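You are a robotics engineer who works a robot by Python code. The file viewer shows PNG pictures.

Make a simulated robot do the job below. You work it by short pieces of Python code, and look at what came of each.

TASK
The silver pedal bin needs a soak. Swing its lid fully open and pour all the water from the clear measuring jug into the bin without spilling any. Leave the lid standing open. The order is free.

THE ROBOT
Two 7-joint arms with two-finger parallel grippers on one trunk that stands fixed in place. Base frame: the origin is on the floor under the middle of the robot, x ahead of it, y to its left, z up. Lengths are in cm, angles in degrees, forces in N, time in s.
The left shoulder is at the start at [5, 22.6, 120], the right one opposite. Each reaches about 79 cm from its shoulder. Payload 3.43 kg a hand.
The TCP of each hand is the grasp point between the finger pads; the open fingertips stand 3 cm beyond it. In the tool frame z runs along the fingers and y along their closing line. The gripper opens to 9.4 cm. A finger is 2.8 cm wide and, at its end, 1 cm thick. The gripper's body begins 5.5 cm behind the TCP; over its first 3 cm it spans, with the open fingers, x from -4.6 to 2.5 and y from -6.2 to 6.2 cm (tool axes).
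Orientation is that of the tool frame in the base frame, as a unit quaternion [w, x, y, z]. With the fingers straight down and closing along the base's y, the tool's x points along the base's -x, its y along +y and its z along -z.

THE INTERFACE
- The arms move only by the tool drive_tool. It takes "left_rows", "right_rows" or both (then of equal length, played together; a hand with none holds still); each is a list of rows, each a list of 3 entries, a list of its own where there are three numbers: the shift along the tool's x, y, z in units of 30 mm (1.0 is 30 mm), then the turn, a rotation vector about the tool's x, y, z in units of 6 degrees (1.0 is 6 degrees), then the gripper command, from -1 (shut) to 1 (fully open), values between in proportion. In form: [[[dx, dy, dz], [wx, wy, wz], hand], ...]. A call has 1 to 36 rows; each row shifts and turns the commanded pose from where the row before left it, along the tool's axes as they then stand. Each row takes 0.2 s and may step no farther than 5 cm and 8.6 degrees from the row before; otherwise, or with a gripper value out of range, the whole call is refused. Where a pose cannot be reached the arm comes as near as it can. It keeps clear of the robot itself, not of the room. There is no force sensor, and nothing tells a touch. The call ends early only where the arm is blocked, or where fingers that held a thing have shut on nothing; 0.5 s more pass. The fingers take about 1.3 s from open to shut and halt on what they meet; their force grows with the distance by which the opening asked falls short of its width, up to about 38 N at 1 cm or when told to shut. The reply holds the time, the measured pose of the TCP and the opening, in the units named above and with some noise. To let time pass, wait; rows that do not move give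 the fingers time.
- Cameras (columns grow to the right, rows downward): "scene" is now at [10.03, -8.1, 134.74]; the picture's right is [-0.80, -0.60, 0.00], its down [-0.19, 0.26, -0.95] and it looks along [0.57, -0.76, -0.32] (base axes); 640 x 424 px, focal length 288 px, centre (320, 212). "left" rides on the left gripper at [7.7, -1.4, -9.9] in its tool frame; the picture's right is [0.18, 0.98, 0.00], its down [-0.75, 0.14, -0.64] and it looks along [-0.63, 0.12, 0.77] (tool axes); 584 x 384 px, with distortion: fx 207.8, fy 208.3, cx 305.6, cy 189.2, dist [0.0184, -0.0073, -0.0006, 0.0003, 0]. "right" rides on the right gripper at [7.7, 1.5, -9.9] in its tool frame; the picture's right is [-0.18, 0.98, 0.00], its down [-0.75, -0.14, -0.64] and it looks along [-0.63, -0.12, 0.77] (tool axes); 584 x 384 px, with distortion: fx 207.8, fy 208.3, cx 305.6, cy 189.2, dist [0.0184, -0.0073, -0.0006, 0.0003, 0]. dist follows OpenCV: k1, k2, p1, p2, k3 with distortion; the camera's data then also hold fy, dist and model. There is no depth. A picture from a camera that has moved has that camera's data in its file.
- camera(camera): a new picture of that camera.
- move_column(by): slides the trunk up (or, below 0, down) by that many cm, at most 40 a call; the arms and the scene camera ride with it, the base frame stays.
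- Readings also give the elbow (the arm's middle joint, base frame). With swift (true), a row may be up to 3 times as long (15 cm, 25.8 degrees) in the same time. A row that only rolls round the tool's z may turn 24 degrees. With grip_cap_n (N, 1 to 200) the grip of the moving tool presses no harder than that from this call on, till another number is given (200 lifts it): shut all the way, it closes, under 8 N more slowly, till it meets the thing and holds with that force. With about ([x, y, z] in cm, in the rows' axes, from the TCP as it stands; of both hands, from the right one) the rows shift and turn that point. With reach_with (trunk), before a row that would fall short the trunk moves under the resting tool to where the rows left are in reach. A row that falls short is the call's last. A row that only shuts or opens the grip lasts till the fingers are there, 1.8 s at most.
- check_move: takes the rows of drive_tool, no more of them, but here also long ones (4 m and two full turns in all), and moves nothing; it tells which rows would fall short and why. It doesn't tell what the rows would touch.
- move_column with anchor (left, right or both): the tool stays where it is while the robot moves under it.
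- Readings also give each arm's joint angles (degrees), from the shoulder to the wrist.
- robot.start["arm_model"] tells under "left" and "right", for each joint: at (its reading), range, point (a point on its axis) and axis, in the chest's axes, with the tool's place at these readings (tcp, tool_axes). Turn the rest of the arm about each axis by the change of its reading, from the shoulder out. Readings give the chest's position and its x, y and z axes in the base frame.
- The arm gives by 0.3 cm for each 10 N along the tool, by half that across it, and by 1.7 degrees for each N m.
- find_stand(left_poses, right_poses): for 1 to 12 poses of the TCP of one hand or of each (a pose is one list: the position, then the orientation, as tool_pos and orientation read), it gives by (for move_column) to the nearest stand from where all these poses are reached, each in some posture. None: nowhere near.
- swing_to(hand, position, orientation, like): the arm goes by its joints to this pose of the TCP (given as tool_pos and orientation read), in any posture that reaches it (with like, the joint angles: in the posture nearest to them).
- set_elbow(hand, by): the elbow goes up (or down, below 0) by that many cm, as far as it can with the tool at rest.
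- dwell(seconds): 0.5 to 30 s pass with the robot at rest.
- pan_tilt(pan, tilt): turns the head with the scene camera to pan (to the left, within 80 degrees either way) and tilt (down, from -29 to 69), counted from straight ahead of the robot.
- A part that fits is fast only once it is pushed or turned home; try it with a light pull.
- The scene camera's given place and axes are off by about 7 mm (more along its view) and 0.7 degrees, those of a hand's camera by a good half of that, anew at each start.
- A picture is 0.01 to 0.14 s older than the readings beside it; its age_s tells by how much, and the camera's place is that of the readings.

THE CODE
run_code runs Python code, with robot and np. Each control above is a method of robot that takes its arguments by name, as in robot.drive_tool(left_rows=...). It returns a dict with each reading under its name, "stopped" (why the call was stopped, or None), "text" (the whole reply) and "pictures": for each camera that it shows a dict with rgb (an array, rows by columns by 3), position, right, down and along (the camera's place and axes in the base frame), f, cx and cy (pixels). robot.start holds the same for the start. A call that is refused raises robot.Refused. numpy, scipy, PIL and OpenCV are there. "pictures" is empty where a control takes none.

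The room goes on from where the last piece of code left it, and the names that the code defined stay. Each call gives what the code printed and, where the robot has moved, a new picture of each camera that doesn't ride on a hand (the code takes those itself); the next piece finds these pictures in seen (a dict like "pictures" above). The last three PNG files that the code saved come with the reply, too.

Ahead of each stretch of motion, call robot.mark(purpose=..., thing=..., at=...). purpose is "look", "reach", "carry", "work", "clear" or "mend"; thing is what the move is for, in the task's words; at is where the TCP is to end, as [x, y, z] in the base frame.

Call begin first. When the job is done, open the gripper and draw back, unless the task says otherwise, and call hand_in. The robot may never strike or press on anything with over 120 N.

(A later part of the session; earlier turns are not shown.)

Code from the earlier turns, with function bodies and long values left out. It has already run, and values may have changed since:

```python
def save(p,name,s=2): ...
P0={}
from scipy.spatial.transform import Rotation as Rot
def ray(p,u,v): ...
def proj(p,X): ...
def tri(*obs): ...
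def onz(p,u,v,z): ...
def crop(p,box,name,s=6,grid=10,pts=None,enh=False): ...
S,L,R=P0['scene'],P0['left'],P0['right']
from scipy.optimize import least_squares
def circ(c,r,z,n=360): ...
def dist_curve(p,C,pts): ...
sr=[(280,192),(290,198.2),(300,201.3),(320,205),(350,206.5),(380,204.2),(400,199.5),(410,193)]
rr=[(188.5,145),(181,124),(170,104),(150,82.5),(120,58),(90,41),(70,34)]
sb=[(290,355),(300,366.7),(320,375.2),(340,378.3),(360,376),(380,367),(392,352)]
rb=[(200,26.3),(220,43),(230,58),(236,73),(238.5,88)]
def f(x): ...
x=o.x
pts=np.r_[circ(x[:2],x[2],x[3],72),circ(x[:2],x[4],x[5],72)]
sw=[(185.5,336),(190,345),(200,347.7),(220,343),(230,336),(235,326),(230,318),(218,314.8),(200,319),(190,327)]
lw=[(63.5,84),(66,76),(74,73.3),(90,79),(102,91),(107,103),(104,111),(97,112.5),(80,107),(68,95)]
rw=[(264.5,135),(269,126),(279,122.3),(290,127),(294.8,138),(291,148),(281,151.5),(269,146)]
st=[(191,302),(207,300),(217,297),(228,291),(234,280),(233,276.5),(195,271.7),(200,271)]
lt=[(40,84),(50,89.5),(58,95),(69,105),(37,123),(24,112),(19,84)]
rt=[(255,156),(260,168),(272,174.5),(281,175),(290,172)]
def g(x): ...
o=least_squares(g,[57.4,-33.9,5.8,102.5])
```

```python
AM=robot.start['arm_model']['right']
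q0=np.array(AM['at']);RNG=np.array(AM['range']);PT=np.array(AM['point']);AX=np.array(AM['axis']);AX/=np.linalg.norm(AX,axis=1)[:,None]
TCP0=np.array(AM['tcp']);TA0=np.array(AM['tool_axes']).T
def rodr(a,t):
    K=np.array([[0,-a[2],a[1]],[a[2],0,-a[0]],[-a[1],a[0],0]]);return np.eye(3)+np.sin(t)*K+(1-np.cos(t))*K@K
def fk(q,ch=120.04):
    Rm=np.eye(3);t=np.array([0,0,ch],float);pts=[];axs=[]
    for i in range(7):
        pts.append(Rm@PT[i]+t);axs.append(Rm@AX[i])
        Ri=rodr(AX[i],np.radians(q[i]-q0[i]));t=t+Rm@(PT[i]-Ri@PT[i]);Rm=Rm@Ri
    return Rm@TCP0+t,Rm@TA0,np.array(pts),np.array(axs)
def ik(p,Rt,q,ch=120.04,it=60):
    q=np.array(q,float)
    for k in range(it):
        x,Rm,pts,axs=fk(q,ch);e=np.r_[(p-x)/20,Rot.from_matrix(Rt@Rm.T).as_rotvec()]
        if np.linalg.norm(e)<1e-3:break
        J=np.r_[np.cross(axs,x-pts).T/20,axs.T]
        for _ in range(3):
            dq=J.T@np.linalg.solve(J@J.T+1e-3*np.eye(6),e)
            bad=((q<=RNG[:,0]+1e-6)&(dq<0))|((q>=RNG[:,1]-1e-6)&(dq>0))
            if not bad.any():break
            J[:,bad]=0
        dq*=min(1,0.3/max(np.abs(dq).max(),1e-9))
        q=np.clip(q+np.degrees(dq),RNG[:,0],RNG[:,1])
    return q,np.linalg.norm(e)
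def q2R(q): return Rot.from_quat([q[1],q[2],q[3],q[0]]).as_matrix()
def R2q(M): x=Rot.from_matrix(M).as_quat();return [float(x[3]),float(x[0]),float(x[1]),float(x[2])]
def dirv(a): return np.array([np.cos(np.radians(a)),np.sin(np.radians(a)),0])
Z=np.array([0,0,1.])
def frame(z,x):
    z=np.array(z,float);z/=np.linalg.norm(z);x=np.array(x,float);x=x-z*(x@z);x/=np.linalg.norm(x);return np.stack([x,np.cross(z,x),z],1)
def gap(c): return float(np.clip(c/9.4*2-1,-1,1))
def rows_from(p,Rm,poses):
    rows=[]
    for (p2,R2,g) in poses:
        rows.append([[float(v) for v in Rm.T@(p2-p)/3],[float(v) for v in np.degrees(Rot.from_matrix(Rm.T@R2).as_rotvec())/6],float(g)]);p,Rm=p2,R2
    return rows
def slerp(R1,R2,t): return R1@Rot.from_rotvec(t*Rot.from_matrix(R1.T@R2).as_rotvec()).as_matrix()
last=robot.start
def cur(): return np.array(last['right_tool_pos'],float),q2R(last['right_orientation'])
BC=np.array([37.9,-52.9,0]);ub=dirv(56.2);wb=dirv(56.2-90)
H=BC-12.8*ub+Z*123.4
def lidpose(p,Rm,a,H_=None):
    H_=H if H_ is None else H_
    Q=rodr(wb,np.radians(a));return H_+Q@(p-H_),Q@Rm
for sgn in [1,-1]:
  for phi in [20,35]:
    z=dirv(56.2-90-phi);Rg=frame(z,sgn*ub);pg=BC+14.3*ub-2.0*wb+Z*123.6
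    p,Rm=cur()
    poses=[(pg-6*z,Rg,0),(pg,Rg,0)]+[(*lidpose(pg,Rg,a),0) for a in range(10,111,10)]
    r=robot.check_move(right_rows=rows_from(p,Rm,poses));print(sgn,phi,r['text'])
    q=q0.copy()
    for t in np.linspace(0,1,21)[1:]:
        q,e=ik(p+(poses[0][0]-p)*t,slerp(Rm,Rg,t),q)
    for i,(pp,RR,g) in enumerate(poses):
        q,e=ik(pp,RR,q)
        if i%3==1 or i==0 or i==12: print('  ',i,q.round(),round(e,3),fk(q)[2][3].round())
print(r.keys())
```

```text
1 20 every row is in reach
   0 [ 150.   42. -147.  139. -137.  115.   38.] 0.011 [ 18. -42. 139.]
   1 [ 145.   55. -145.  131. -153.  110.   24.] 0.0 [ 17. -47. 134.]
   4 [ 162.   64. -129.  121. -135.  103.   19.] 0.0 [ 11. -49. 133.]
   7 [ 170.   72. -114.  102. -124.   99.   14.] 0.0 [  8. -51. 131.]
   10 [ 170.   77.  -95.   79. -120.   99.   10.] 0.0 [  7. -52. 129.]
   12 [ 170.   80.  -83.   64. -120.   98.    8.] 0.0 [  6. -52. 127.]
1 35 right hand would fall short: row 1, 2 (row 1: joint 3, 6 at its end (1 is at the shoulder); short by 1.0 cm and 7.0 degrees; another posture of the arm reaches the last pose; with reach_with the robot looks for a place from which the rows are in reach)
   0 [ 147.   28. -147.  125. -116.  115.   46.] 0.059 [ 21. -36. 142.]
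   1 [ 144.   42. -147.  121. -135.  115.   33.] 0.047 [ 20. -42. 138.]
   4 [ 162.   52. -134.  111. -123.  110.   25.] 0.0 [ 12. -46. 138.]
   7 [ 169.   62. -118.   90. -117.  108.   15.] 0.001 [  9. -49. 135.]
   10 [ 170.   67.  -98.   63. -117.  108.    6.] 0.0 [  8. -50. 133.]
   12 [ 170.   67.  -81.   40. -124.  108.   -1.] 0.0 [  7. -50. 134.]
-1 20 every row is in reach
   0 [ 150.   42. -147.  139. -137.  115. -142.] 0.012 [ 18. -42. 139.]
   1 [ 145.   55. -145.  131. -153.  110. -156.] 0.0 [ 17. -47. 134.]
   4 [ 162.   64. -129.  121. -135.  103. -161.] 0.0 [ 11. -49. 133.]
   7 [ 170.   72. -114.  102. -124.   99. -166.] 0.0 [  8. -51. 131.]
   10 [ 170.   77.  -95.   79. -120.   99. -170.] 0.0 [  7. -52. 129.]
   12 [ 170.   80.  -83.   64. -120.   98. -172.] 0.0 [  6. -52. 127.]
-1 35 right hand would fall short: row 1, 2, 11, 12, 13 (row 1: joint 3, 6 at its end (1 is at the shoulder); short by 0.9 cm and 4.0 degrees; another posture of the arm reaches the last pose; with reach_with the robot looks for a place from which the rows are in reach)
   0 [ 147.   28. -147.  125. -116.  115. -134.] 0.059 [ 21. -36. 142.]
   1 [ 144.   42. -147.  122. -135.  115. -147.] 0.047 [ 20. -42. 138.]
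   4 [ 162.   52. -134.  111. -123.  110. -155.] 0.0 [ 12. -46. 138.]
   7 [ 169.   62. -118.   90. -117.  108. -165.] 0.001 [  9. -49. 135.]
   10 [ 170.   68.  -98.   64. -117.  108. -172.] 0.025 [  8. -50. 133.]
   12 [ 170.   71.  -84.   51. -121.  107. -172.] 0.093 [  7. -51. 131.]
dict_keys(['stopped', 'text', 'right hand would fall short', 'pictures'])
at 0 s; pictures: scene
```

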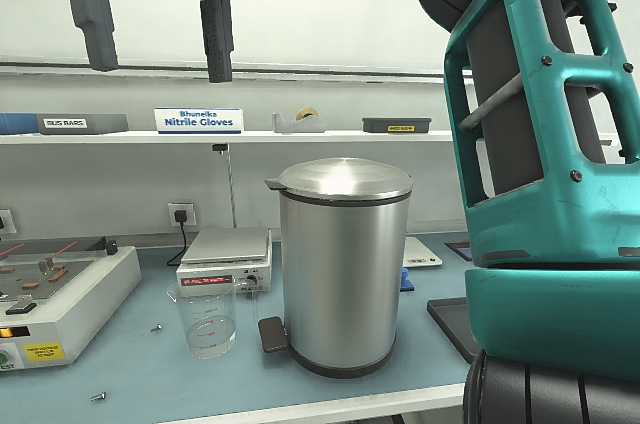

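```python
rng=np.random.default_rng(0)
JC=np.array([57.8,-33.9,0]);uj=dirv(51);wj=dirv(-39);TZ=88.4
def sd_cyl(P,c,r,z0,z1):
    d=np.stack([np.linalg.norm(P[:,:2]-c[:2],axis=1)-r,np.maximum(z0-P[:,2],P[:,2]-z1)],1)
    return np.minimum(d.max(1),0)+np.linalg.norm(np.maximum(d,0),axis=1)
def sd_lid(P,a):
    Q=rodr(wb,-np.radians(a));P2=(P-H)@Q.T+H
    return np.minimum(sd_cyl(P2,BC,12.3,123,124.5),sd_cyl(P2,BC,8,123,126.7))
def sd_bin(P): return sd_cyl(P,BC,12.1,TZ,123)
def sd_tab(P):
    d=np.stack([-(P-np.array([49.9,-19.1,0]))@dirv(-45.4),P[:,2]-TZ],1)
    return np.minimum(d.max(1),0)+np.linalg.norm(np.maximum(d,0),axis=1)
def armclear(q,ch,a):
    x,Rm,pts,axs=fk(q,ch);t=np.linspace(0,1,8)[:,None]
    P=np.r_[pts[1]+(pts[3]-pts[1])*t,pts[3]+(pts[4]-pts[3])*t,pts[4]+(pts[5]-pts[4])*t,pts[5]+(x-9*Rm[:,2]-pts[5])*t]
    r=np.r_[[6]*8,[5.5]*8,[4.5]*8,[4.5]*8]
    return np.array([(sd_bin(P)-r).min(),(sd_lid(P,a)-r).min(),(sd_tab(P)-r).min()])
def allik(p,Rt,ch=120.04,a=0,n=60,show=True):
    out=[]
    for k in range(n):
        q,e=ik(p,Rt,RNG[:,0]+rng.random(7)*(RNG[:,1]-RNG[:,0]),ch,50)
        if e<3e-3 and all(np.abs(q-o).max()>18 for o in out): out.append(q)
    out.sort(key=lambda q:(q[5]>0,q[2]))
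    if show:
        for q in out: print('   ',q.round(),'elb',fk(q,ch)[2][3].round(),'clr',armclear(q,ch,a).round(1))
    return out
np.set_printoptions(suppress=True,linewidth=150)
for lean in [0,12]:
    print('jug top-down lean',lean)
    z=-Z*np.cos(np.radians(lean))-uj*np.sin(np.radians(lean))
    allik(JC-9.0*uj+Z*100.3,frame(z,uj),a=100)
print('pour')
for d in [120,141]:
  for th in [0,70,110]:
    print(d,th);D=dirv(d);Q=rodr(np.cross(Z,D),np.radians(th))
    lip=BC-2*D+Z*(141 if th==0 else 130)
    allik(lip+Q@(-15.8*D-2.5*Z),Q@frame(-Z,D),a=100,n=40)
```

```text
2. -108.  -76.   73.] elb [ 35. -18. 126.] clr [ 2.  26.5 16.4]
    [ 121.    3.  147.   72. -148.  -57.   89.] elb [ 32. -25. 134.] clr [ 1.8 26.4 16.4]
    [ 116.   50. -137.   72.  -65.   71.  -39.] elb [ 24. -45. 128.] clr [-4.5  7.8 16.4]
    [ 100.   56. -108.   73.  -82.   83.  -36.] elb [ 23. -47. 123.] clr [-6.8  7.2 16.4]
    [  55.   42.  -25.   72. -130.  115.  -45.] elb [ 25. -42. 108.] clr [-6.8 18.3 13.7]
    [-62. 132.  39.  73. -62.  70. -40.] elb [ 24. -44. 129.] clr [-4.3  8.2 16.4]
    [  65.   -5.   49.   72.  129.  115. -100.] elb [ 33. -21. 108.] clr [ 2.  26.4 16.3]
    [  80.  -13.   76.   72.  103.   98. -108.] elb [ 35. -17. 115.] clr [ 2.  26.4 16.4]
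    [  92.  -14.   95.   72.   87.   87. -109.] elb [ 35. -17. 121.] clr [ 2.  26.4 16.4]
    [ 105.  -11.  117.   72.   67.   73. -106.] elb [ 34. -19. 127.] clr [ 2.  26.4 16.4]
    [121.   3. 147.  72.  32.  57. -91.] elb [ 32. -25. 134.] clr [ 1.8 26.3 16.4]
jug top-down lean 12
    [ 115.   41. -141.   68.  114.  -78.  143.] elb [ 27. -42. 129.] clr [-3.1 11.5 16.2]
    [  66.   44.  -48.   68.   56. -115.  140.] elb [ 26. -43. 112.] clr [-6.8 16.1 16.2]
    [-59. 147.  21.  68. 130. -70. 137.] elb [ 28. -39. 132.] clr [-0.6 14.9 16.2]
    [-66. 138.  42.  68. 112. -79. 143.] elb [ 27. -42. 128.] clr [-3.4 11.2 16.2]
    [  66.   -7.   47.   68.  -62. -111.   82.] elb [ 33. -20. 109.] clr [ 3.9 30.4 16.2]
    [ 76. -14.  68.  68. -82. -99.  78.] elb [ 34. -17. 114.] clr [ 3.9 30.4 16.2]
    [  90.  -16.   92.   67. -102.  -86.   78.] elb [ 35. -16. 120.] clr [ 3.9 30.4 16.2]
    [ 109.   -9.  127.   68. -135.  -68.   88.] elb [ 34. -19. 129.] clr [ 3.9 30.4 16.2]
    [ 114.   42. -139.   67.  -67.   79.  -37.] elb [ 27. -42. 128.] clr [-3.4 11.2 16.2]
    [ 92.  50. -96.  67. -94.  97. -34.] elb [ 26. -45. 121.] clr [-8.1 10.1 16.2]
    [  71.   47.  -59.   67. -116.  110.  -38.] elb [ 26. -44. 114.] clr [-7.4 14.1 16.2]
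    [-59. 147.  21.  68. -50.  70. -43.] elb [ 28. -39. 132.] clr [-0.6 14.9 16.2]
    [-66. 138.  42.  67. -68.  79. -37.] elb [ 27. -42. 128.] clr [-3.4 11.2 16.2]
    [  70.  -11.   56.   67.  108.  106. -101.] elb [ 34. -19. 111.] clr [ 3.9 30.4 16.2]
    [  96.  -15.  103.   68.   68.   79. -100.] elb [ 35. -16. 123.] clr [ 3.9 30.3 16.2]
    [110.  -9. 129.  68.  43.  67. -91.] elb [ 34. -20. 129.] clr [ 3.9 30.3 16.2]
    [117.  -1. 146.  67.  22.  61. -81.] elb [ 33. -23. 132.] clr [ 3.9 29.4 16.2]
pour
120 0
120 70
    [ 168.   63. -136.   81.   52.  -86.   54.] elb [  9. -49. 134.] clr [13.4  4.2 36.4]
    [ 155.   67. -115.   81.   44.  -91.   49.] elb [ 11. -50. 132.] clr [10.6  3.  35.2]
    [  3. 147.  -7.  81.  86. -55.  66.] elb [  6. -39. 145.] clr [19.6 11.3 37. ]
    [  90.   36.    4.   81.  -25. -100.    0.] elb [ 30. -40. 122.] clr [-3.1 11.3 27.3]
    [ 97.  13.  30.  81. -53. -85. -19.] elb [ 34. -30. 125.] clr [ 4.7 11.3 30.8]
    [-25. 113.  64.  81.  44. -91.  49.] elb [ 11. -50. 132.] clr [10.7  3.  35.2]
    [124.  -9.  72.  81. -92. -51. -30.] elb [ 30. -20. 137.] clr [18.1 11.3 37. ]
    [-55. 112. 106.  81.  30. -98.  40.] elb [ 15. -50. 128.] clr [ 5.7  2.4 32.6]
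    [ 113.   66.  -58.   81. -156.  100. -144.] elb [ 17. -50. 126.] clr [ 3.5  2.8 31.4]
    [   3.  147.   -7.   81.  -93.   55. -114.] elb [  6. -39. 145.] clr [19.6 11.3 37. ]
    [   3.  132.   11.   81. -109.   70. -117.] elb [  6. -45. 141.] clr [19.4  9.2 37. ]
    [ 99.  11.  33.  81. 123.  82. 160.] elb [ 34. -29. 126.] clr [ 6.  11.3 31.7]
    [126. -10.  76.  81.  85.  48. 150.] elb [ 29. -19. 138.] clr [18.9 11.3 37. ]
    [ -36.  111.   80.   81. -141.   94. -134.] elb [ 13. -50. 130.] clr [ 8.9  2.6 34.3]
    [151.  -8. 110.  81.  39.  25. 170.] elb [ 20. -20. 146.] clr [19.6 11.3 37. ]
    [ 158.   -5.  121.   81.   12.   22. -171.] elb [ 17. -22. 148.] clr [19.6 11.3 37. ]
    [ 167.    2.  135.   81.  -30.   23. -140.] elb [ 13. -25. 149.] clr [19.6 11.2 37. ]
120 110
    [ 169.   81. -133.  120.    5.  -91.   63.] elb [  8. -52. 126.] clr [ 8.3  5.8 31.8]
    [ 64.  71. -15. 120.  -8. -90.  39.] elb [ 15. -51. 117.] clr [ 1.1  6.5 22.9]
    [ 17. 147. -11. 120.  29. -75. 111.] elb [ -0. -39. 145.] clr [13.1 15.2 37. ]
    [ 16. 112.  12. 120.  13. -88.  78.] elb [  4. -51. 132.] clr [12.1  7.9 36.3]
    [ 67.  16.  19. 120. -32. -70. -15.] elb [ 32. -32. 110.] clr [ 2.3 15.2 16.2]
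    [ 94. -23.  52. 120. -30. -43. -65.] elb [ 33. -12. 123.] clr [12.4 15.2 32.5]
    [-48.  97.  87. 120.   2. -91.  57.] elb [  9. -53. 124.] clr [ 6.5  5.5 29.6]
    [-66.  97. 106. 120.   1. -91.  55.] elb [ 10. -52. 123.] clr [ 5.8  5.4 28.7]
    [170. -18. 134. 120.  30. -43. 172.] elb [ 12. -14. 149.] clr [13.1 15.2 37. ]
    [  17.  147.  -11.  120. -151.   75.  -69.] elb [ -0. -39. 145.] clr [13.1 15.2 37. ]
    [  59.   56.   -1.  120.  164.   87. -156.] elb [ 21. -48. 113.] clr [-1.8  9.6 18.6]
    [  18.  117.    7.  120. -164.   87.  -97.] elb [  3. -50. 134.] clr [12.7  9.  36.9]
    [ 65.  23.  16. 120. 150.  73. 172.] elb [ 31. -35. 110.] clr [ 0.4 15.2 15.6]
    [ 91. -20.  49. 120. 149.  44. 119.] elb [ 34. -13. 122.] clr [12.  15.2 30.8]
141 0
141 70
    [ 170.   68. -132.   82.   63.  -74.   39.] elb [  9. -50. 132.] clr [12.7  3.  35.7]
    [134.  72. -83.  82.  50. -84.  32.] elb [ 13. -51. 128.] clr [ 7.6  1.4 32.8]
    [  7. 147. -12.  82. 105. -36.  44.] elb [  4. -39. 145.] clr [19.6 11.7 37. ]
    [  89.   45.   -1.   82.    7. -101.    1.] elb [ 26. -44. 122.] clr [-3.7  8.6 27.2]
    [ 96.  19.  27.  82. -30. -96. -26.] elb [ 33. -33. 125.] clr [ 2.3 11.7 30.2]
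    [114.  -1.  56.  82. -59. -77. -46.] elb [ 32. -24. 133.] clr [13.3 11.7 36.4]
    [133.  -8.  82.  82. -80. -57. -54.] elb [ 27. -20. 141.] clr [19.6 11.7 37. ]
    [ 157.   -4.  115.   82. -112.  -32.  -50.] elb [ 17. -22. 148.] clr [19.6 11.7 37. ]
    [-64. 110. 120.  82.  43. -89.  28.] elb [ 15. -51. 126.] clr [ 5.1  1.5 31.3]
    [ 157.   71. -113.   82. -123.   79. -143.] elb [ 10. -51. 130.] clr [10.6  2.  34.6]
    [ 143.   72.  -95.   82. -127.   82. -146.] elb [ 12. -51. 129.] clr [ 8.8  1.5 33.5]
    [  98.   63.  -32.   82. -149.   95. -160.] elb [ 19. -49. 124.] clr [ 1.1  2.9 29.1]
    [   7.  147.  -12.   82.  -76.   36. -136.] elb [  4. -40. 145.] clr [19.6 11.7 37. ]
    [   8.  129.    9.   82.  -98.   55. -134.] elb [  4. -46. 139.] clr [19.3  8.3 37. ]
    [ 93.  25.  21.  82. 158.  99. 159.] elb [ 32. -36. 124.] clr [-0.1 11.7 28.9]
    [ -61.  109.  116.   82. -136.   88. -151.] elb [ 15. -51. 126.] clr [ 5.5  1.5 31.6]
141 110
    [126.  95. -80. 123.  19. -67.  55.] elb [  4. -53. 120.] clr [ 9.4  7.6 26.6]
    [ 98.  96. -54. 123.  19. -66.  58.] elb [  3. -53. 121.] clr [10.   7.8 27.7]
    [ 76.  99. -34. 123.  19. -65.  62.] elb [  2. -53. 123.] clr [10.8  8.2 29.5]
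    [ 30. 147. -24. 123.  12. -49. 124.] elb [ -6. -40. 143.] clr [13.1 11.9 37. ]
    [ 34.  74.  22. 123.  16. -72.  38.] elb [ 11. -52. 115.] clr [ 5.2  7.2 20.7]
    [ 84.   0.  41. 123. -10. -78. -48.] elb [ 35. -24. 118.] clr [ 6.2 11.9 24.8]
    [111. -20.  66. 123. -18. -69. -83.] elb [ 32. -14. 131.] clr [12.9 11.9 37. ]
    [-35.  85.  82. 123.  18. -67.  53.] elb [  5. -53. 119.] clr [ 9.1  7.6 25.9]
    [-66.  85. 111. 123.  19. -67.  56.] elb [  4. -53. 120.] clr [ 9.6  7.7 27. ]
    [ 170.  -16.  122.  123.  -15.  -51. -148.] elb [ 11. -16. 149.] clr [13.1 11.9 37. ]
    [ 119.   95.  -74.  123. -161.   67. -124.] elb [  4. -53. 120.] clr [ 9.6  7.7 26.8]
    [  37.  134.  -21.  123. -164.   52.  -74.] elb [ -6. -45. 138.] clr [13.1 11.9 37. ]
    [  31.   76.   24.  123. -164.   71. -140.] elb [ 10. -52. 115.] clr [ 5.8  7.1 21.4]
    [   3.   83.   47.  123. -162.   69. -131.] elb [  6. -53. 118.] clr [ 8.1  7.4 24.4]
    [102. -15.  57. 123. 164.  72. 108.] elb [ 34. -16. 127.] clr [11.8 11.9 34.9]
    [ -66.   85.  111.  123. -161.   67. -124.] elb [  4. -53. 120.] clr [ 9.7  7.7 27. ]
    [166. -18. 118. 123. 164.  52.  38.] elb [ 13. -15. 148.] clr [13.1 11.9 37. ]
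at 0 s; pictures: none, as the robot has not moved
```

```python
def ikfix(p,Rt,q,j,val,ch):
    idx=[i for i in range(7) if i!=j]
    def F(v):
        qq=np.zeros(7);qq[idx]=v;qq[j]=val;x,Rm,_,_=fk(qq,ch);return np.r_[(p-x)/20,Rot.from_matrix(Rt@Rm.T).as_rotvec()]
    o=least_squares(F,np.array(q,float)[idx]);qq=np.zeros(7);qq[idx]=o.x;qq[j]=val;return qq,np.linalg.norm(o.fun)
for ch in [120.04,123.8]:
  for lean in [0,10,15,20,25]:
    z=-Z*np.cos(np.radians(lean))-uj*np.sin(np.radians(lean))
    for j3 in [-147,-135]:
        q,e=ikfix(JC-8.7*uj+Z*100.5,frame(z,uj),[114,42,-139,67,-67,79,-37],2,j3,ch)
        print(ch,lean,q.round(),round(e,3),'elb',fk(q,ch)[2][3].round(),'wr',fk(q,ch)[2][5].round(),armclear(q,ch,100).round(1))
print('tab')
z=dirv(56.2-90-20);pg=BC+14.3*ub-2.0*wb+Z*123.6
_=allik(pg,frame(z,ub),n=60)
```

```text
120.04 0 [ 121.   45. -147.   72.  -57.   67.  -42.] 0.0 elb [ 25. -43. 130.] wr [ 52. -41. 120.] [-3.8  9.2 16.6]
120.04 0 [ 115.   50. -135.   72.  -66.   72.  -39.] 0.0 elb [ 24. -45. 128.] wr [ 52. -41. 120.] [-4.5  7.9 16.6]
120.04 10 [ 118.   40. -147.   68.  -60.   74.  -39.] 0.0 elb [ 27. -41. 130.] wr [ 54. -38. 119.] [-2.3 12.1 16.5]
120.04 10 [ 113.   44. -135.   68.  -69.   79.  -37.] 0.0 elb [ 27. -43. 128.] wr [ 54. -38. 119.] [-3.7 10.5 16.5]
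120.04 15 [ 116.   37. -147.   66.  -61.   78.  -38.] 0.0 elb [ 28. -40. 130.] wr [ 55. -37. 119.] [-1.5 13.6 16.3]
120.04 15 [ 112.   41. -135.   66.  -71.   83.  -36.] 0.0 elb [ 28. -41. 128.] wr [ 55. -37. 119.] [-3.1 11.9 16.3]
120.04 20 [ 115.   34. -147.   63.  -62.   81.  -38.] 0.0 elb [ 29. -39. 129.] wr [ 56. -36. 118.] [-1.3 15.1 16.1]
120.04 20 [ 110.   38. -135.   63.  -72.   87.  -36.] 0.0 elb [ 29. -40. 127.] wr [ 56. -36. 118.] [-3.3 13.4 16.1]
120.04 25 [ 113.   31. -147.   60.  -64.   85.  -38.] 0.0 elb [ 30. -37. 129.] wr [ 57. -34. 118.] [-0.9 16.6 15.8]
120.04 25 [ 108.   35. -135.   60.  -73.   90.  -35.] 0.0 elb [ 30. -39. 127.] wr [ 57. -34. 118.] [-2.8 14.9 15.8]
123.8 0 [ 116.   45. -147.   71.  -57.   63.  -42.] 0.0 elb [ 26. -43. 132.] wr [ 52. -41. 120.] [-3.5  9.6 16.6]
123.8 0 [ 111.   49. -135.   71.  -67.   68.  -39.] 0.0 elb [ 25. -45. 130.] wr [ 52. -41. 120.] [-4.1  8.  16.6]
123.8 10 [ 113.   39. -147.   67.  -60.   70.  -39.] 0.0 elb [ 28. -41. 132.] wr [ 54. -38. 119.] [-1.5 12.6 16.5]
123.8 10 [ 109.   44. -135.   67.  -70.   75.  -36.] 0.0 elb [ 27. -42. 130.] wr [ 54. -38. 119.] [-2.7 10.8 16.5]
123.8 15 [ 112.   36. -147.   65.  -62.   74.  -38.] 0.0 elb [ 29. -40. 132.] wr [ 55. -37. 119.] [-0.7 14.1 16.3]
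123.8 15 [ 107.   41. -135.   65.  -71.   79.  -35.] 0.0 elb [ 28. -41. 130.] wr [ 55. -37. 119.] [-2.2 12.3 16.3]
123.8 20 [ 110.   33. -147.   62.  -63.   77.  -37.] 0.0 elb [ 30. -38. 131.] wr [ 56. -36. 118.] [-0.2 15.6 16.1]
123.8 20 [ 106.   38. -135.   62.  -73.   83.  -35.] 0.0 elb [ 29. -40. 129.] wr [ 56. -36. 118.] [-2.  13.8 16.1]
123.8 25 [ 108.   31. -147.   59.  -64.   81.  -37.] 0.0 elb [ 31. -37. 130.] wr [ 57. -34. 118.] [ 0.1 17.1 15.8]
123.8 25 [ 104.   35. -135.   59.  -74.   86.  -35.] 0.0 elb [ 30. -39. 129.] wr [ 57. -34. 118.] [-1.8 15.3 15.8]
tab
    [ 127.   64. -123.  131.   16. -115. -170.] elb [ 17. -49. 128.] clr [ 1.6  0.7 30.7]
    [  40.   44.  -21.  131.  -29. -109.  135.] elb [ 21. -43. 104.] clr [ 1.5  3.5 10. ]
    [ 33.   1.   4. 131. -51. -80. 101.] elb [ 23. -23.  96.] clr [ 3.7  3.5 11.2]
    [ -22.  146.   14.  131.   42.  -97. -136.] elb [ 16. -39. 143.] clr [ 3.7  3.5 30.7]
    [ 38. -23.  17. 131. -56. -59.  85.] elb [ 24. -11.  99.] clr [ 3.7  3.5 19.8]
    [ -41.  120.   43.  131.   22. -113. -162.] elb [ 17. -48. 131.] clr [ 3.7  2.5 30.7]
    [ 145.   55. -145.  131. -153.  110.   23.] elb [ 17. -47. 134.] clr [ 3.7  3.5 30.7]
    [ 127.   64. -123.  131. -164.  115.   10.] elb [ 17. -49. 128.] clr [ 1.6  0.7 30.7]
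    [ 51.  57. -37. 131. 163. 115. -30.] elb [ 20. -47. 110.] clr [-0.   3.5 15.8]
    [ 36.  34. -14. 131. 144. 103. -54.] elb [ 22. -39. 101.] clr [3.2 3.5 7.5]
    [ 33.   2.   4. 131. 129.  80. -79.] elb [ 23. -24.  96.] clr [ 3.7  3.5 11.2]
    [ -22.  145.   15.  131. -139.   98.   43.] elb [ 16. -40. 143.] clr [ 3.7  3.5 30.7]
    [ 37. -21.  16. 131. 124.  61. -93.] elb [ 24. -12.  98.] clr [ 3.7  3.5 19.1]
    [ -45.  119.   47.  131. -160.  113.   15.] elb [ 17. -49. 130.] clr [ 2.9  1.8 30.7]
at 0 s; pictures: none, as the robot has not moved
```

```python
def segd(x,a,b):
    t=np.clip((x-a)@(b-a)/((b-a)@(b-a)),0,1);return np.linalg.norm(a+t*(b-a)-x)
def simswing(qa,qb,a=0,ch=120.04,n=11):
    A=fk(qa,ch)[0];B=fk(qb,ch)[0]
    for t in np.linspace(0,1,n):
        q=qa+(qb-qa)*t;x,Rm,pts,_=fk(q,ch)
        print('   ',round(t,2),'tcp',x.round(),'z',Rm[:,2].round(1),'elb',pts[3].round(),'wr',pts[5].round(),'dev',round(segd(x,A,B)),armclear(q,ch,a).round())
z=dirv(56.2-90-20)
for sgn,seed in [(1,[33,1,4,131,-51,-80,101]),(-1,[33,1,4,131,-51,-80,-79]),(1,[33,1,4,131,129,80,-79])]:
    pp=pg-5*z+3*ub
    q,e=ik(pp,frame(z,sgn*ub),seed);print(sgn,pp.round(1),q.round(),e)
    simswing(q0,q)
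```

```text
1 [ 42.9 -33.4 123.6] [ 32.  -5.  -8. 133. -64. -84. 103.] 0.0006265663635788946
    0.0 tcp [ 38. -23. 141.] z [ 0.  0. -1.] elb [ 15. -35. 146.] wr [ 38. -23. 160.] dev 0 [21. 20. 37.]
    0.1 tcp [ 44. -12. 134.] z [ 0.1  0.1 -1. ] elb [ 21. -33. 144.] wr [ 42. -14. 153.] dev 14 [18. 17. 37.]
    0.2 tcp [ 44.  -0. 129.] z [ 0.1  0.4 -0.9] elb [ 26. -31. 140.] wr [ 43.  -8. 146.] dev 26 [15. 14. 37.]
    0.3 tcp [ 41.  11. 127.] z [ 0.   0.7 -0.7] elb [ 30. -30. 136.] wr [ 41.  -3. 141.] dev 36 [12. 11. 37.]
    0.4 tcp [ 36.  18. 130.] z [-0.1  0.9 -0.4] elb [ 33. -28. 130.] wr [ 38.   0. 137.] dev 42 [ 9.  8. 35.]
    0.5 tcp [ 32.  20. 137.] z [-0.2  1.   0.1] elb [ 35. -26. 124.] wr [ 35.   1. 135.] dev 43 [ 9.  8. 30.]
    0.6 tcp [ 32.  15. 145.] z [-0.1  0.8  0.6] elb [ 35. -25. 118.] wr [ 33.  -0. 134.] dev 38 [10. 11. 24.]
    0.7 tcp [ 36.   5. 150.] z [0.2 0.4 0.9] elb [ 34. -23. 111.] wr [ 33.  -3. 133.] dev 29 [12. 15. 18.]
    0.8 tcp [ 42.  -9. 148.] z [ 0.5 -0.1  0.9] elb [ 32. -22. 105.] wr [ 33.  -8. 131.] dev 16 [13. 19. 14.]
    0.9 tcp [ 45. -23. 138.] z [ 0.7 -0.5  0.5] elb [ 28. -21. 100.] wr [ 33. -13. 128.] dev 7 [15. 20. 12.]
    1.0 tcp [ 43. -33. 124.] z [ 0.6 -0.8  0. ] elb [ 23. -20.  96.] wr [ 32. -18. 124.] dev 0 [10. 10. 14.]
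-1 [ 42.9 -33.4 123.6] [ 32.  -5.  -8. 134. -64. -84. -77.] 0.0006275036926356954
    0.0 tcp [ 38. -23. 141.] z [ 0.  0. -1.] elb [ 15. -35. 146.] wr [ 38. -23. 160.] dev 0 [21. 20. 37.]
    0.1 tcp [ 44. -12. 134.] z [ 0.1  0.1 -1. ] elb [ 21. -33. 144.] wr [ 42. -14. 153.] dev 14 [18. 17. 37.]
    0.2 tcp [ 44.  -0. 129.] z [ 0.1  0.4 -0.9] elb [ 26. -31. 140.] wr [ 43.  -8. 146.] dev 26 [15. 14. 37.]
    0.3 tcp [ 41.  11. 127.] z [ 0.   0.7 -0.7] elb [ 30. -30. 136.] wr [ 41.  -3. 141.] dev 36 [12. 11. 37.]
    0.4 tcp [ 36.  18. 130.] z [-0.1  0.9 -0.4] elb [ 33. -28. 130.] wr [ 38.   0. 137.] dev 42 [ 9.  8. 35.]
    0.5 tcp [ 32.  20. 137.] z [-0.2  1.   0.1] elb [ 35. -26. 124.] wr [ 35.   1. 135.] dev 43 [ 9.  8. 30.]
    0.6 tcp [ 32.  15. 145.] z [-0.1  0.8  0.6] elb [ 35. -25. 118.] wr [ 33.  -0. 134.] dev 38 [10. 11. 24.]
    0.7 tcp [ 36.   5. 150.] z [0.2 0.4 0.9] elb [ 34. -23. 111.] wr [ 33.  -3. 133.] dev 29 [12. 15. 18.]
    0.8 tcp [ 42.  -9. 148.] z [ 0.5 -0.1  0.9] elb [ 32. -22. 105.] wr [ 33.  -8. 131.] dev 16 [13. 19. 14.]
    0.9 tcp [ 45. -23. 138.] z [ 0.7 -0.5  0.5] elb [ 28. -21. 100.] wr [ 33. -13. 128.] dev 7 [15. 20. 12.]
    1.0 tcp [ 43. -33. 124.] z [ 0.6 -0.8  0. ] elb [ 23. -20.  96.] wr [ 32. -18. 124.] dev 0 [10. 10. 14.]
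1 [ 42.9 -33.4 123.6] [ 32.  -5.  -8. 133. 116.  84. -77.] 0.0006219255922707399
    0.0 tcp [ 38. -23. 141.] z [ 0.  0. -1.] elb [ 15. -35. 146.] wr [ 38. -23. 160.] dev 0 [21. 20. 37.]
    0.1 tcp [ 36. -12. 135.] z [-0.3  0.1 -0.9] elb [ 21. -33. 144.] wr [ 42. -14. 153.] dev 12 [18. 17. 37.]
    0.2 tcp [ 30.  -5. 132.] z [-0.7  0.2 -0.7] elb [ 26. -31. 140.] wr [ 43.  -8. 146.] dev 22 [15. 14. 37.]
    0.3 tcp [ 23.  -1. 134.] z [-0.9  0.1 -0.4] elb [ 30. -30. 136.] wr [ 41.  -3. 141.] dev 27 [12. 11. 37.]
    0.4 tcp [ 19.  -2. 138.] z [-1.  -0.1  0. ] elb [ 33. -28. 130.] wr [ 38.   0. 137.] dev 28 [ 9.  8. 35.]
    0.5 tcp [ 19.  -6. 142.] z [-0.8 -0.4  0.4] elb [ 35. -26. 124.] wr [ 35.   1. 135.] dev 25 [ 9.  8. 30.]
    0.6 tcp [ 23. -12. 145.] z [-0.5 -0.6  0.6] elb [ 35. -25. 118.] wr [ 33.  -0. 134.] dev 19 [10. 11. 24.]
    0.7 tcp [ 30. -18. 144.] z [-0.1 -0.8  0.6] elb [ 34. -23. 111.] wr [ 33.  -3. 133.] dev 10 [12. 15. 18.]
    0.8 tcp [ 36. -24. 140.] z [ 0.2 -0.9  0.5] elb [ 32. -22. 105.] wr [ 33.  -8. 131.] dev 2 [13. 19. 14.]
    0.9 tcp [ 41. -29. 132.] z [ 0.4 -0.9  0.2] elb [ 28. -21. 100.] wr [ 33. -13. 128.] dev 1 [15. 16. 12.]
    1.0 tcp [ 43. -33. 124.] z [ 0.6 -0.8  0. ] elb [ 23. -20.  96.] wr [ 32. -18. 124.] dev 0 [10. 10. 14.]
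at 0 s; pictures: none, as the robot has not moved
```

```python
def jugposeB(lip,d,th,beta,sgn):
    D=dirv(d);W=dirv(d-90);Q=rodr(np.cross(Z,D),np.radians(th));b=np.radians(beta)
    return lip+Q@(-16.0*D-5.2*Z-0.8*W),Q@frame(W*np.cos(b)-Z*np.sin(b),sgn*Z)
for name,lip,d,th in [('grasp',JC+6.8*uj+Z*102.8,51,0),('p60',BC+2*ub+Z*131,5,60),('p105',BC+2*ub+Z*128,5,108)]:
    print(name);o=allik(*jugposeB(lip,d,th,25,1),a=100,n=150,show=False)
    for q in o:
        if -50<q[2]<70 and q[1]<70: print('   ',q.round(),'elb',fk(q)[2][3].round(),'wr',fk(q)[2][5].round(),'clr',armclear(q,120.04,100).round(1))
# gripper outline in tool frame
p,Rm=cur()
def ontool(pic,u,v,ax,val,p=p,Rm=Rm):
    d=Rm.T@ray(pic,u,v);o=Rm.T@(pic['position']-p);return (o+d*(val-o[ax])/d[ax]).round(2)
for uv in [(158,246),(425,213),(125,300),(458,270),(480,252),(450,200)]: print(uv,ontool(R,*uv,0,2.5),ontool(R,*uv,2,-5.5))
```

```text
grasp
    [ 27.  57. -41. 112.  -4. -81. -97.] elb [ 14. -47. 105.] wr [ 38. -30. 106.] clr [ 0.7 20.6  8.5]
    [  10.   23.   -2.  112.  -21.  -73. -135.] elb [ 12. -34.  93.] wr [ 38. -30. 106.] clr [ 2.3 33.3  7.1]
    [  13.   -4.   17.  112.  -28.  -61. -162.] elb [ 14. -21.  91.] wr [ 38. -30. 106.] clr [ 2.3 33.6  8.5]
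    [ 12.  35. -11. 112. 164.  77.  57.] elb [ 12. -40.  96.] wr [ 38. -30. 106.] clr [ 2.3 30.8  6.6]
    [ 11.   7.   9. 112. 154.  66.  29.] elb [ 13. -27.  91.] wr [ 38. -30. 106.] clr [ 2.3 33.6  8.5]
    [ 21. -21.  32. 112. 151.  52.  -3.] elb [ 17. -13.  94.] wr [ 38. -30. 106.] clr [ 2.3 33.6  8.5]
p60
    [  80.   34.   -5.  106.  -76. -115.  113.] elb [ 30. -39. 117.] wr [ 32. -34. 146.] clr [-2.6 14.5 23. ]
    [ 81.  13.  11. 106. -93. -93. 111.] elb [ 35. -30. 117.] wr [ 32. -34. 146.] clr [ 4.8 14.5 23. ]
    [  97.  -20.   42.  106. -125.  -57.  124.] elb [ 34. -13. 125.] wr [ 32. -34. 146.] clr [16.7 14.5 33.8]
    [ 79.  34.  -5. 106. 103. 114. -67.] elb [ 30. -39. 117.] wr [ 32. -34. 146.] clr [-2.5 14.5 22.9]
    [ 81.  12.  12. 106.  86.  92. -69.] elb [ 35. -29. 117.] wr [ 32. -34. 146.] clr [ 5.  14.5 23.1]
    [ 87.  -5.  26. 106.  73.  74. -65.] elb [ 35. -21. 120.] wr [ 32. -34. 146.] clr [11.4 14.5 26.9]
    [100. -23.  47. 106.  51.  54. -53.] elb [ 33. -12. 126.] wr [ 32. -34. 146.] clr [16.7 14.5 35.4]
p105
    [  81.   35.  -24.   85.  -72. -107.   94.] elb [ 30. -39. 118.] wr [ 45. -33. 142.] clr [-2.7 16.6 23.4]
    [ 76.  17.  -1.  85. -93. -88.  92.] elb [ 34. -32. 115.] wr [ 45. -33. 142.] clr [ 3.  22.3 20.9]
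    [  84.  -10.   31.   85. -128.  -61.  102.] elb [ 35. -19. 118.] wr [ 45. -33. 142.] clr [12.7 22.3 25.9]
    [  96.  -22.   54.   85. -156.  -50.  119.] elb [ 33. -13. 124.] wr [ 45. -33. 142.] clr [15.8 22.3 33.2]
    [ 85.  41. -34.  85. 116. 113. -83.] elb [ 29. -42. 120.] wr [ 45. -33. 142.] clr [-3.9 13.4 25.2]
    [ 77.  25. -10.  85.  96.  96. -88.] elb [ 32. -35. 116.] wr [ 45. -33. 142.] clr [ 0.3 21.5 21.5]
    [ 79.   2.  17.  85.  69.  72. -85.] elb [ 35. -24. 116.] wr [ 45. -33. 142.] clr [ 8.5 22.3 22.3]
    [ 86. -13.  36.  85.  46.  58. -75.] elb [ 35. -17. 120.] wr [ 45. -33. 142.] clr [13.6 22.3 27.4]
    [ 96. -22.  54.  85.  24.  50. -61.] elb [ 33. -13. 124.] wr [ 45. -33. 142.] clr [15.8 22.3 33.2]
(158, 246) [ 2.5  -4.99 -5.52] [ 2.47 -5.02 -5.5 ]
(425, 213) [ 2.5   4.22 -5.5 ] [ 2.5   4.22 -5.5 ]
(125, 300) [ 2.5  -4.93 -7.38] [-1.33 -9.51 -5.5 ]
(458, 270) [ 2.5   4.18 -7.37] [-1.29  6.12 -5.5 ]
(480, 252) [ 2.5   4.91 -6.96] [-0.06  6.57 -5.5 ]
(450, 200) [ 2.5   5.14 -5.09] [ 2.94  4.83 -5.5 ]
at 0 s; pictures: none, as the robot has not moved
```

```python
from scipy.optimize import minimize
def swingstats(qb,qa=q0,n=15):
    F=[fk(qa+(qb-qa)*t) for t in np.linspace(0,1,n)]
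    X=np.array([f[0] for f in F]);A,B=X[0],X[-1]
    dev=max(segd(x,A,B) for x in X);sink=min(A[2],B[2])-X[:,2].min()
    P=np.array([f[0]+s*f[1][:,2] for f in F for s in (3,-8,-19)])
    head=np.linalg.norm(P-[3,0,136],axis=1).min()
    lh=min(segd(x,np.array([38,22.6,138.]),np.array([38,22.6,160.])) for x in P)
    return dev,sink,head,lh,min(sd_bin(P).min(),sd_lid(P,0).min()),np.linalg.norm(np.diff(X,axis=0),axis=1).sum(),B
ppre=pg-5*z+2*ub
res={}
for nm,seed in [('pos',[33,1,4,131,129,80,-79]),('neg',[33,1,4,131,-51,-80,101])]:
    qf,_=ik(ppre,frame(z,ub),seed)
    def cost(v):
        q=np.r_[v,qf[6]]
        dev,sink,head,lh,bn,Ln,B=swingstats(q)
        pen=max(0,dev-18.5)+max(0,sink-4)+max(0,23-head)+max(0,17-lh)+max(0,12-bn)+np.maximum(0,RNG[:,0]+5-q).sum()+np.maximum(0,q-RNG[:,1]+5).sum()
        return Ln+np.linalg.norm(B-ppre)+0.5*np.linalg.norm(q-qf)+20*pen
    best=None
    for k in range(3):
        o=minimize(cost,qf[:6]+rng.normal(0,25,6),method='Nelder-Mead',options=dict(maxfev=700,initial_simplex=qf[:6]+rng.normal(0,30,(7,6))))
        q=np.r_[o.x,qf[6]];print(nm,round(o.fun),q.round(),[np.round(s,1) for s in swingstats(q)],fk(q)[1][:,2].round(2))
        if best is None or o.fun<best[0]:best=(o.fun,q)
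    res[nm]=best[1]
```

```text
pos 94 [ 40.  35. -51. 114.  74. 105. -79.] [np.float64(18.5), np.float64(0.0), np.float64(25.3), np.float64(33.5), np.float64(12.0), np.float64(46.0), array([ 38.2, -26.9, 124.3])] [-0.   -0.62  0.78]
pos 100 [ 34.  42. -43. 137. 132.  98. -79.] [np.float64(18.5), np.float64(0.0), np.float64(23.0), np.float64(33.4), np.float64(12.0), np.float64(61.9), array([ 44.3, -28.7, 119.1])] [ 0.77 -0.58  0.25]
pos 93 [ 41.  45. -53. 128.  97.  97. -79.] [np.float64(18.5), np.float64(0.0), np.float64(24.3), np.float64(33.8), np.float64(12.0), np.float64(49.3), array([ 40.3, -27.8, 126. ])] [ 0.39 -0.55  0.74]
neg 109 [ 35.  68. -43. 127. -69. -39. 101.] [np.float64(18.5), np.float64(4.0), np.float64(41.8), np.float64(35.3), np.float64(12.2), np.float64(50.3), array([ 48.1, -23.3, 124.2])] [0.76 0.3  0.58]
neg 137 [ 20.  33. -31. 139.  -8. -26. 101.] [np.float64(18.5), np.float64(0.0), np.float64(34.6), np.float64(17.0), np.float64(22.5), np.float64(63.7), array([ 42.3,  -7.1, 120.1])] [0.74 0.57 0.37]
neg 169 [ 40.  82.  12. 127.  14. -90. 101.] [np.float64(18.5), np.float64(3.6), np.float64(41.2), np.float64(25.8), np.float64(15.1), np.float64(82.4), array([ 34.4, -52. , 143.8])] [ 0.62 -0.76  0.22]
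at 0 s; pictures: none, as the robot has not moved
```

```python
def swingclr(qb,qa=q0,a=0): return np.min([armclear(qa+(qb-qa)*t,120.04,a) for t in np.linspace(0.3,1,10)])
simswing(q0,np.array([34,42,-43,137,132,98,-79.]))
qf,_=ik(ppre,frame(z,ub),[33,1,4,131,129,80,-79])
def cost(v):
    q=np.r_[v,qf[6]]
    dev,sink,head,lh,bn,Ln,B=swingstats(q,n=11)
    pen=max(0,dev-18.5)+max(0,sink-4)+max(0,23-head)+max(0,11-bn)+max(0,3.5-swingclr(q))+np.maximum(0,RNG[:,0]+4-q).sum()+np.maximum(0,q-RNG[:,1]+4).sum()
    return Ln+np.linalg.norm(B-ppre)+0.7*np.linalg.norm(q-qf)+20*pen
for k in range(2):
    s=np.array([34,30,-43,130,110,98])
    o=minimize(cost,s,method='Nelder-Mead',options=dict(maxfev=600,initial_simplex=s+rng.normal(0,15,(7,6))))
    q=np.r_[o.x,qf[6]];print(round(o.fun),q.round(),[np.round(s,1) for s in swingstats(q)],fk(q)[1][:,2].round(2),swingclr(q))
```

```text
0.0 tcp [ 38. -23. 141.] z [ 0.  0. -1.] elb [ 15. -35. 146.] wr [ 38. -23. 160.] dev 0 [21. 20. 37.]
    0.1 tcp [ 36. -15. 135.] z [-0.4  0.2 -0.9] elb [ 20. -35. 143.] wr [ 43. -19. 152.] dev 9 [17. 16. 37.]
    0.2 tcp [ 32. -11. 132.] z [-0.7  0.3 -0.6] elb [ 25. -36. 139.] wr [ 46. -16. 145.] dev 16 [12. 11. 37.]
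    0.3 tcp [ 28.  -9. 133.] z [-0.9  0.3 -0.2] elb [ 28. -37. 134.] wr [ 46. -14. 138.] dev 19 [ 7.  6. 36.]
    0.4 tcp [ 27. -10. 136.] z [-1.   0.1  0.2] elb [ 30. -37. 129.] wr [ 45. -12. 132.] dev 18 [ 2.  1. 33.]
    0.5 tcp [ 28. -13. 138.] z [-0.8 -0.1  0.6] elb [ 31. -38. 124.] wr [ 43. -12. 127.] dev 14 [-2. -2. 29.]
    0.6 tcp [ 32. -17. 139.] z [-0.5 -0.3  0.8] elb [ 31. -39. 118.] wr [ 41. -12. 123.] dev 9 [-2.  0. 24.]
    0.7 tcp [ 36. -21. 137.] z [-0.1 -0.5  0.9] elb [ 29. -39. 113.] wr [ 39. -12. 120.] dev 4 [-2.  5. 19.]
    0.8 tcp [ 41. -25. 132.] z [ 0.3 -0.6  0.8] elb [ 27. -40. 108.] wr [ 36. -14. 118.] dev 0 [-1.  9. 14.]
    0.9 tcp [ 44. -27. 126.] z [ 0.6 -0.6  0.5] elb [ 23. -41. 104.] wr [ 33. -16. 116.] dev 1 [ 1. 13. 10.]
    1.0 tcp [ 44. -28. 119.] z [ 0.8 -0.6  0.3] elb [ 19. -42. 101.] wr [ 30. -17. 114.] dev 0 [ 3. 14.  8.]
126 [ 52.  17. -40.  86. 101. 111. -79.] [np.float64(18.5), np.float64(0.0), np.float64(25.3), np.float64(29.5), np.float64(11.2), np.float64(65.3), array([ 52. , -31.6, 121.2])] [ 0.09 -0.95  0.31] 3.499999211191078
127 [ 15.  14. -55. 133. 103. 111. -79.] [np.float64(18.7), np.float64(0.0), np.float64(22.6), np.float64(31.2), np.float64(20.0), np.float64(60.0), array([ 36.4, -18.7, 106.7])] [ 0.72 -0.69 -0.06] 3.5002815252735964
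at 0 s; pictures: none, as the robot has not moved
```

```python
for q in [[52,17,-40,86,101,111,-79],[52,15,-42,86,100,111,-79],[50,14,-42,88,100,112,-79],[50,14,-40,84,98,112,-79]]:
    q=np.array(q,float)
    best=min(np.arange(-150,30,1.),key=lambda j:abs(fk(np.r_[q[:6],j])[1][2,0])+(fk(np.r_[q[:6],j])[1][:,0]@ub<0));q[6]=best
    print(q,[np.round(s,1) for s in swingstats(q,n=41)],fk(q)[1].round(2).T.tolist(),swingclr(q))
simswing(q0,q)
```

```text
[ 52.  17. -40.  86. 101. 111. -39.] [np.float64(18.6), np.float64(0.0), np.float64(25.3), np.float64(29.5), np.float64(11.3), np.float64(65.2), array([ 51.9, -31.4, 121.1])] [[1.0, 0.09, 0.01], [-0.03, 0.32, 0.95], [0.09, -0.94, 0.32]] 3.480157825980431
[ 52.  15. -42.  86. 100. 111. -39.] [np.float64(19.0), np.float64(0.0), np.float64(25.2), np.float64(29.2), np.float64(13.3), np.float64(64.3), array([ 52.1, -29. , 120.9])] [[0.99, 0.13, 0.0], [-0.05, 0.33, 0.94], [0.12, -0.93, 0.34]] 4.070807164576712
[ 50.  14. -42.  88. 100. 112. -39.] [np.float64(19.4), np.float64(0.0), np.float64(24.9), np.float64(29.3), np.float64(13.9), np.float64(64.1), array([ 51.5, -28.2, 119.6])] [[0.99, 0.16, 0.0], [-0.05, 0.3, 0.95], [0.15, -0.94, 0.3]] 4.197852196337545
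[ 50.  14. -40.  84.  98. 112. -38.] [np.float64(19.0), np.float64(0.0), np.float64(25.4), np.float64(29.1), np.float64(12.7), np.float64(65.0), array([ 51.8, -29.7, 119.1])] [[1.0, 0.08, -0.0], [-0.02, 0.32, 0.95], [0.08, -0.94, 0.32]] 4.201967078772515
    0.0 tcp [ 38. -23. 141.] z [ 0.  0. -1.] elb [ 15. -35. 146.] wr [ 38. -23. 160.] dev 0 [21. 20. 37.]
    0.1 tcp [ 37. -15. 137.] z [-0.3  0.2 -0.9] elb [ 20. -34. 144.] wr [ 42. -19. 155.] dev 8 [18. 17. 37.]
    0.2 tcp [ 35. -10. 135.] z [-0.6  0.3 -0.8] elb [ 24. -33. 141.] wr [ 46. -15. 150.] dev 14 [15. 14. 37.]
    0.3 tcp [ 32.  -6. 135.] z [-0.8  0.3 -0.5] elb [ 28. -33. 137.] wr [ 48. -12. 145.] dev 18 [12. 11. 37.]
    0.4 tcp [ 31.  -5. 137.] z [-1.   0.2 -0.2] elb [ 31. -32. 133.] wr [ 49. -10. 140.] dev 19 [ 8.  7. 35.]
    0.5 tcp [ 31.  -7. 139.] z [-1.   0.1  0.2] elb [ 33. -31. 128.] wr [ 50.  -8. 135.] dev 17 [ 5.  5. 33.]
    0.6 tcp [ 34. -10. 140.] z [-0.9 -0.1  0.5] elb [ 34. -31. 123.] wr [ 50.  -7. 131.] dev 13 [ 4.  4. 29.]
    0.7 tcp [ 39. -14. 140.] z [-0.6 -0.4  0.7] elb [ 34. -30. 117.] wr [ 51.  -7. 127.] dev 8 [ 5.  6. 23.]
    0.8 tcp [ 44. -20. 136.] z [-0.4 -0.6  0.7] elb [ 34. -30. 112.] wr [ 51.  -8. 122.] dev 5 [ 6. 10. 18.]
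    0.9 tcp [ 49. -25. 129.] z [-0.1 -0.8  0.6] elb [ 32. -29. 107.] wr [ 51. -10. 118.] dev 3 [ 7. 14. 13.]
    1.0 tcp [ 52. -30. 119.] z [ 0.1 -0.9  0.3] elb [ 29. -29. 102.] wr [ 50. -12. 113.] dev 0 [ 8. 18. 10.]
at 0 s; pictures: none, as the robot has not moved
```

```python
def show(r):
    global last;last=r
    q=np.array(r['right_joint angles']);ch=r['chest position'][2]
    print('stopped',r['stopped'],'t',r['time_s'],'pos',r['right_tool_pos'],'gap',r['right_finger_gap'],'q',q,'elb',r['right_elbow'],'ch',ch)
def cam(c): return robot.camera(camera=c)['pictures'][c]
qs=np.array([53,17,-41,86,100,110,-40.]);ps,Rs,_,_=fk(qs);print(swingstats(qs,n=41))
robot.mark(purpose='reach',thing='lid of the silver pedal bin',at=[float(v) for v in pg])
try:
    r=robot.swing_to(hand='right',position=[float(v) for v in ps],orientation=R2q(Rs),like=[float(v) for v in qs]);show(r);print(r['text'])
    R1=cam('right');save(R1,'right.png')
except robot.Refused as e: print('refused',e)
```

```text
(np.float64(18.676926623591925), np.float64(0.0), np.float64(25.298020955708804), np.float64(29.398497926868778), np.float64(11.858243636529181), np.float64(64.45232329556048), array([ 52.01945783, -30.71514996, 122.18859712]))
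refused it found no way there; nothing moved
at 0 s; pictures: scene
```

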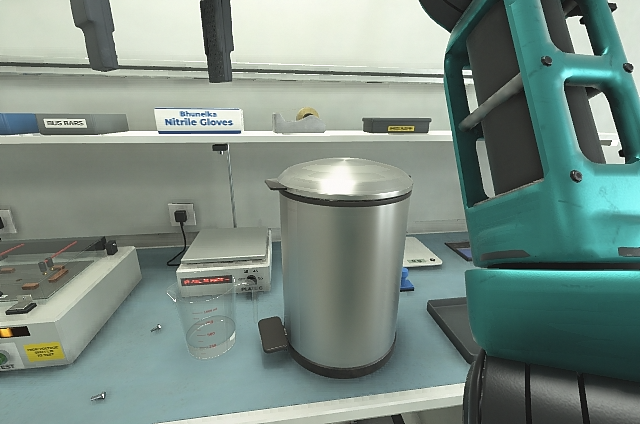

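```python
def swing(q,ch=None):
    ch=last['chest position'][2] if ch is None else ch
    ps,Rs,_,_=fk(q,ch)
    try:
        r=robot.swing_to(hand='right',position=[float(v) for v in ps],orientation=R2q(Rs),like=[float(v) for v in q]);show(r);return True
    except robot.Refused as e: print('refused',np.round(q),e);return False
robot.mark(purpose='reach',thing='lid of the silver pedal bin',at=[float(v) for v in pg])
for t in [0.9,0.8,0.7,0.6]:
    if swing(q0+(qs-q0)*t):
        print('t',t);break
```

```text
refused [ 64.  18. -50.  84.  87. 111. -51.] it found no way there; nothing moved
refused [ 75.  19. -59.  82.  73. 111. -62.] it found no way there; nothing moved
refused [ 85.  20. -68.  80.  60. 112. -73.] it found no way there; nothing moved
refused [ 96.  21. -77.  79.  46. 112. -84.] it found no way there; nothing moved
at 0 s; pictures: scene
```

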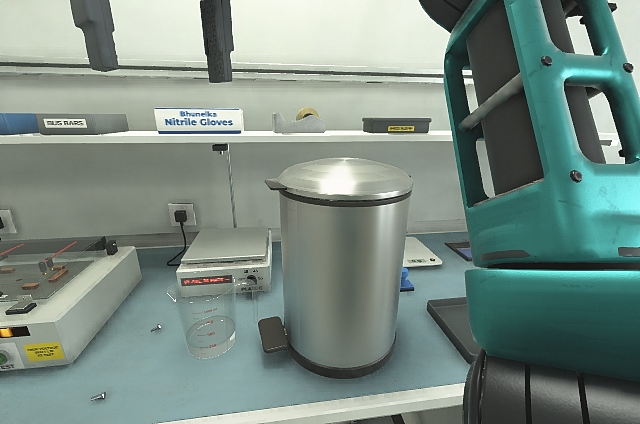

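```python
p,Rm=cur()
poses=[(*fk(q0+(qs-q0)*t)[:2],1) for t in np.linspace(0,1,31)[1:]]
rows=rows_from(p,Rm,poses);print(max(np.linalg.norm(r[1])*6 for r in rows))
r=robot.check_move(right_rows=rows);print(r['text'])
for t in [1,0.9,0.8,0.7,0.6]:
    qb=q0+(qs-q0)*t;X=np.array([fk(q0+(qb-q0)*s)[0] for s in np.linspace(0,1,41)])
    print(t,np.round(swingstats(qb,n=41)[:2],1),np.linalg.norm(X-(X[0]+(X[-1]-X[0])*np.linspace(0,1,41)[:,None]),axis=1).max())
```

```text
7.461408890391084
every row is in reach
1 [18.7  0. ] 25.325768180417946
0.9 [18.7  0. ] 22.214485265049767
0.8 [18.7  2.5] 18.854537754911522
0.7 [12.6  5.8] 15.375722327597671
0.6 [7.3 5.8] 11.930564717139392
at 0 s; pictures: scene
```

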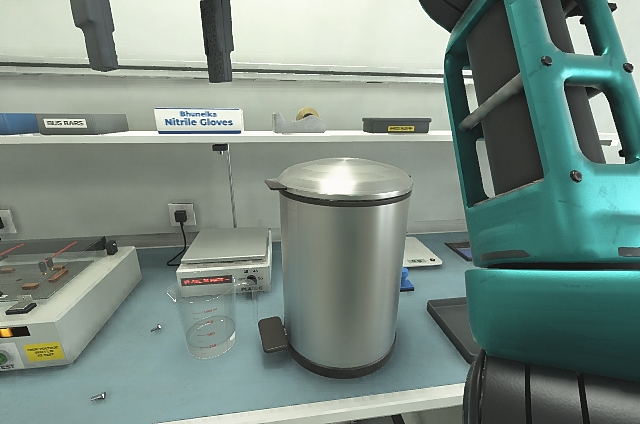

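```python
def selfmotion(p,Rt,q,ch=120.04,a=0,steps=40):
    out=[]
    q,e=ik(p,Rt,q,ch)
    for sg in (1,-1):
        qq=q.copy();prev=None;lst=[]
        for k in range(steps):
            x,Rm,pts,axs=fk(qq,ch);J=np.r_[np.cross(axs,x-pts).T/20,axs.T];n=np.linalg.svd(J)[2][-1]
            n=n*np.sign(n@prev) if prev is not None else n*sg*np.sign(n[2]);prev=n
            q2=qq+n*4
            if (q2<RNG[:,0]).any() or (q2>RNG[:,1]).any():break
            qq,e=ik(p,Rt,q2,ch);lst.append(qq)
        out=out+lst if sg==1 else lst[::-1]+[q]+out
    return out
q=q0.copy()
for i,(pp,RR,g) in enumerate(poses):
    q,e=ik(pp,RR,q)
    if i%3==2:
        o=selfmotion(pp,RR,q)
        print(i,q.round(),fk(q)[2][3].round(),'range',fk(o[0])[2][3].round(),fk(o[-1])[2][3].round(),np.min([armclear(x,120.04,0) for x in o]).round(1),armclear(q,120.04,0).min().round(1))
```

```text
2 [ 153.   24. -127.   69.  -18.  114. -142.] [ 19. -33. 145.] range [ 16. -30. 147.] [ 20. -34. 144.] 16.9 18.0
5 [ 146.   21. -125.   71.   -2.  114. -135.] [ 22. -32. 143.] range [ 19. -28. 147.] [ 25. -34. 140.] 12.3 16.6
8 [ 137.   21. -119.   73.   13.  115. -126.] [ 25. -32. 141.] range [ 25. -32. 141.] [ 32. -32. 129.] 4.3 14.0
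11 [ 122.   22. -101.   75.   22.  114. -110.] [ 30. -32. 135.] range [ 30. -32. 135.] [ 35. -22. 117.] 3.9 8.5
14 [112.  22. -93.  77.  36. 115. -99.] [ 32. -32. 131.] range [ 32. -32. 131.] [ 32. -11. 112.] 3.6 5.3
17 [100.  21. -82.  79.  49. 115. -86.] [ 34. -32. 125.] range [ 34. -32. 125.] [ 31. -11. 110.] 3.3 3.3
20 [ 89.  21. -74.  80.  63. 115. -75.] [ 34. -32. 120.] range [ 34. -32. 120.] [ 30. -11. 107.] 3.4 3.4
23 [ 78.  21. -64.  82.  77. 115. -63.] [ 34. -32. 115.] range [ 34. -32. 115.] [ 29. -11. 104.] 3.7 3.7
26 [ 68.  21. -56.  84.  91. 115. -51.] [ 32. -32. 110.] range [ 32. -32. 110.] [ 27. -11. 102.] 3.9 3.9
29 [ 57.  20. -47.  86. 106. 115. -39.] [ 30. -32. 105.] range [ 30. -32. 105.] [ 25. -12. 100.] 4.5 4.5
at 0 s; pictures: none, as the robot has not moved
```

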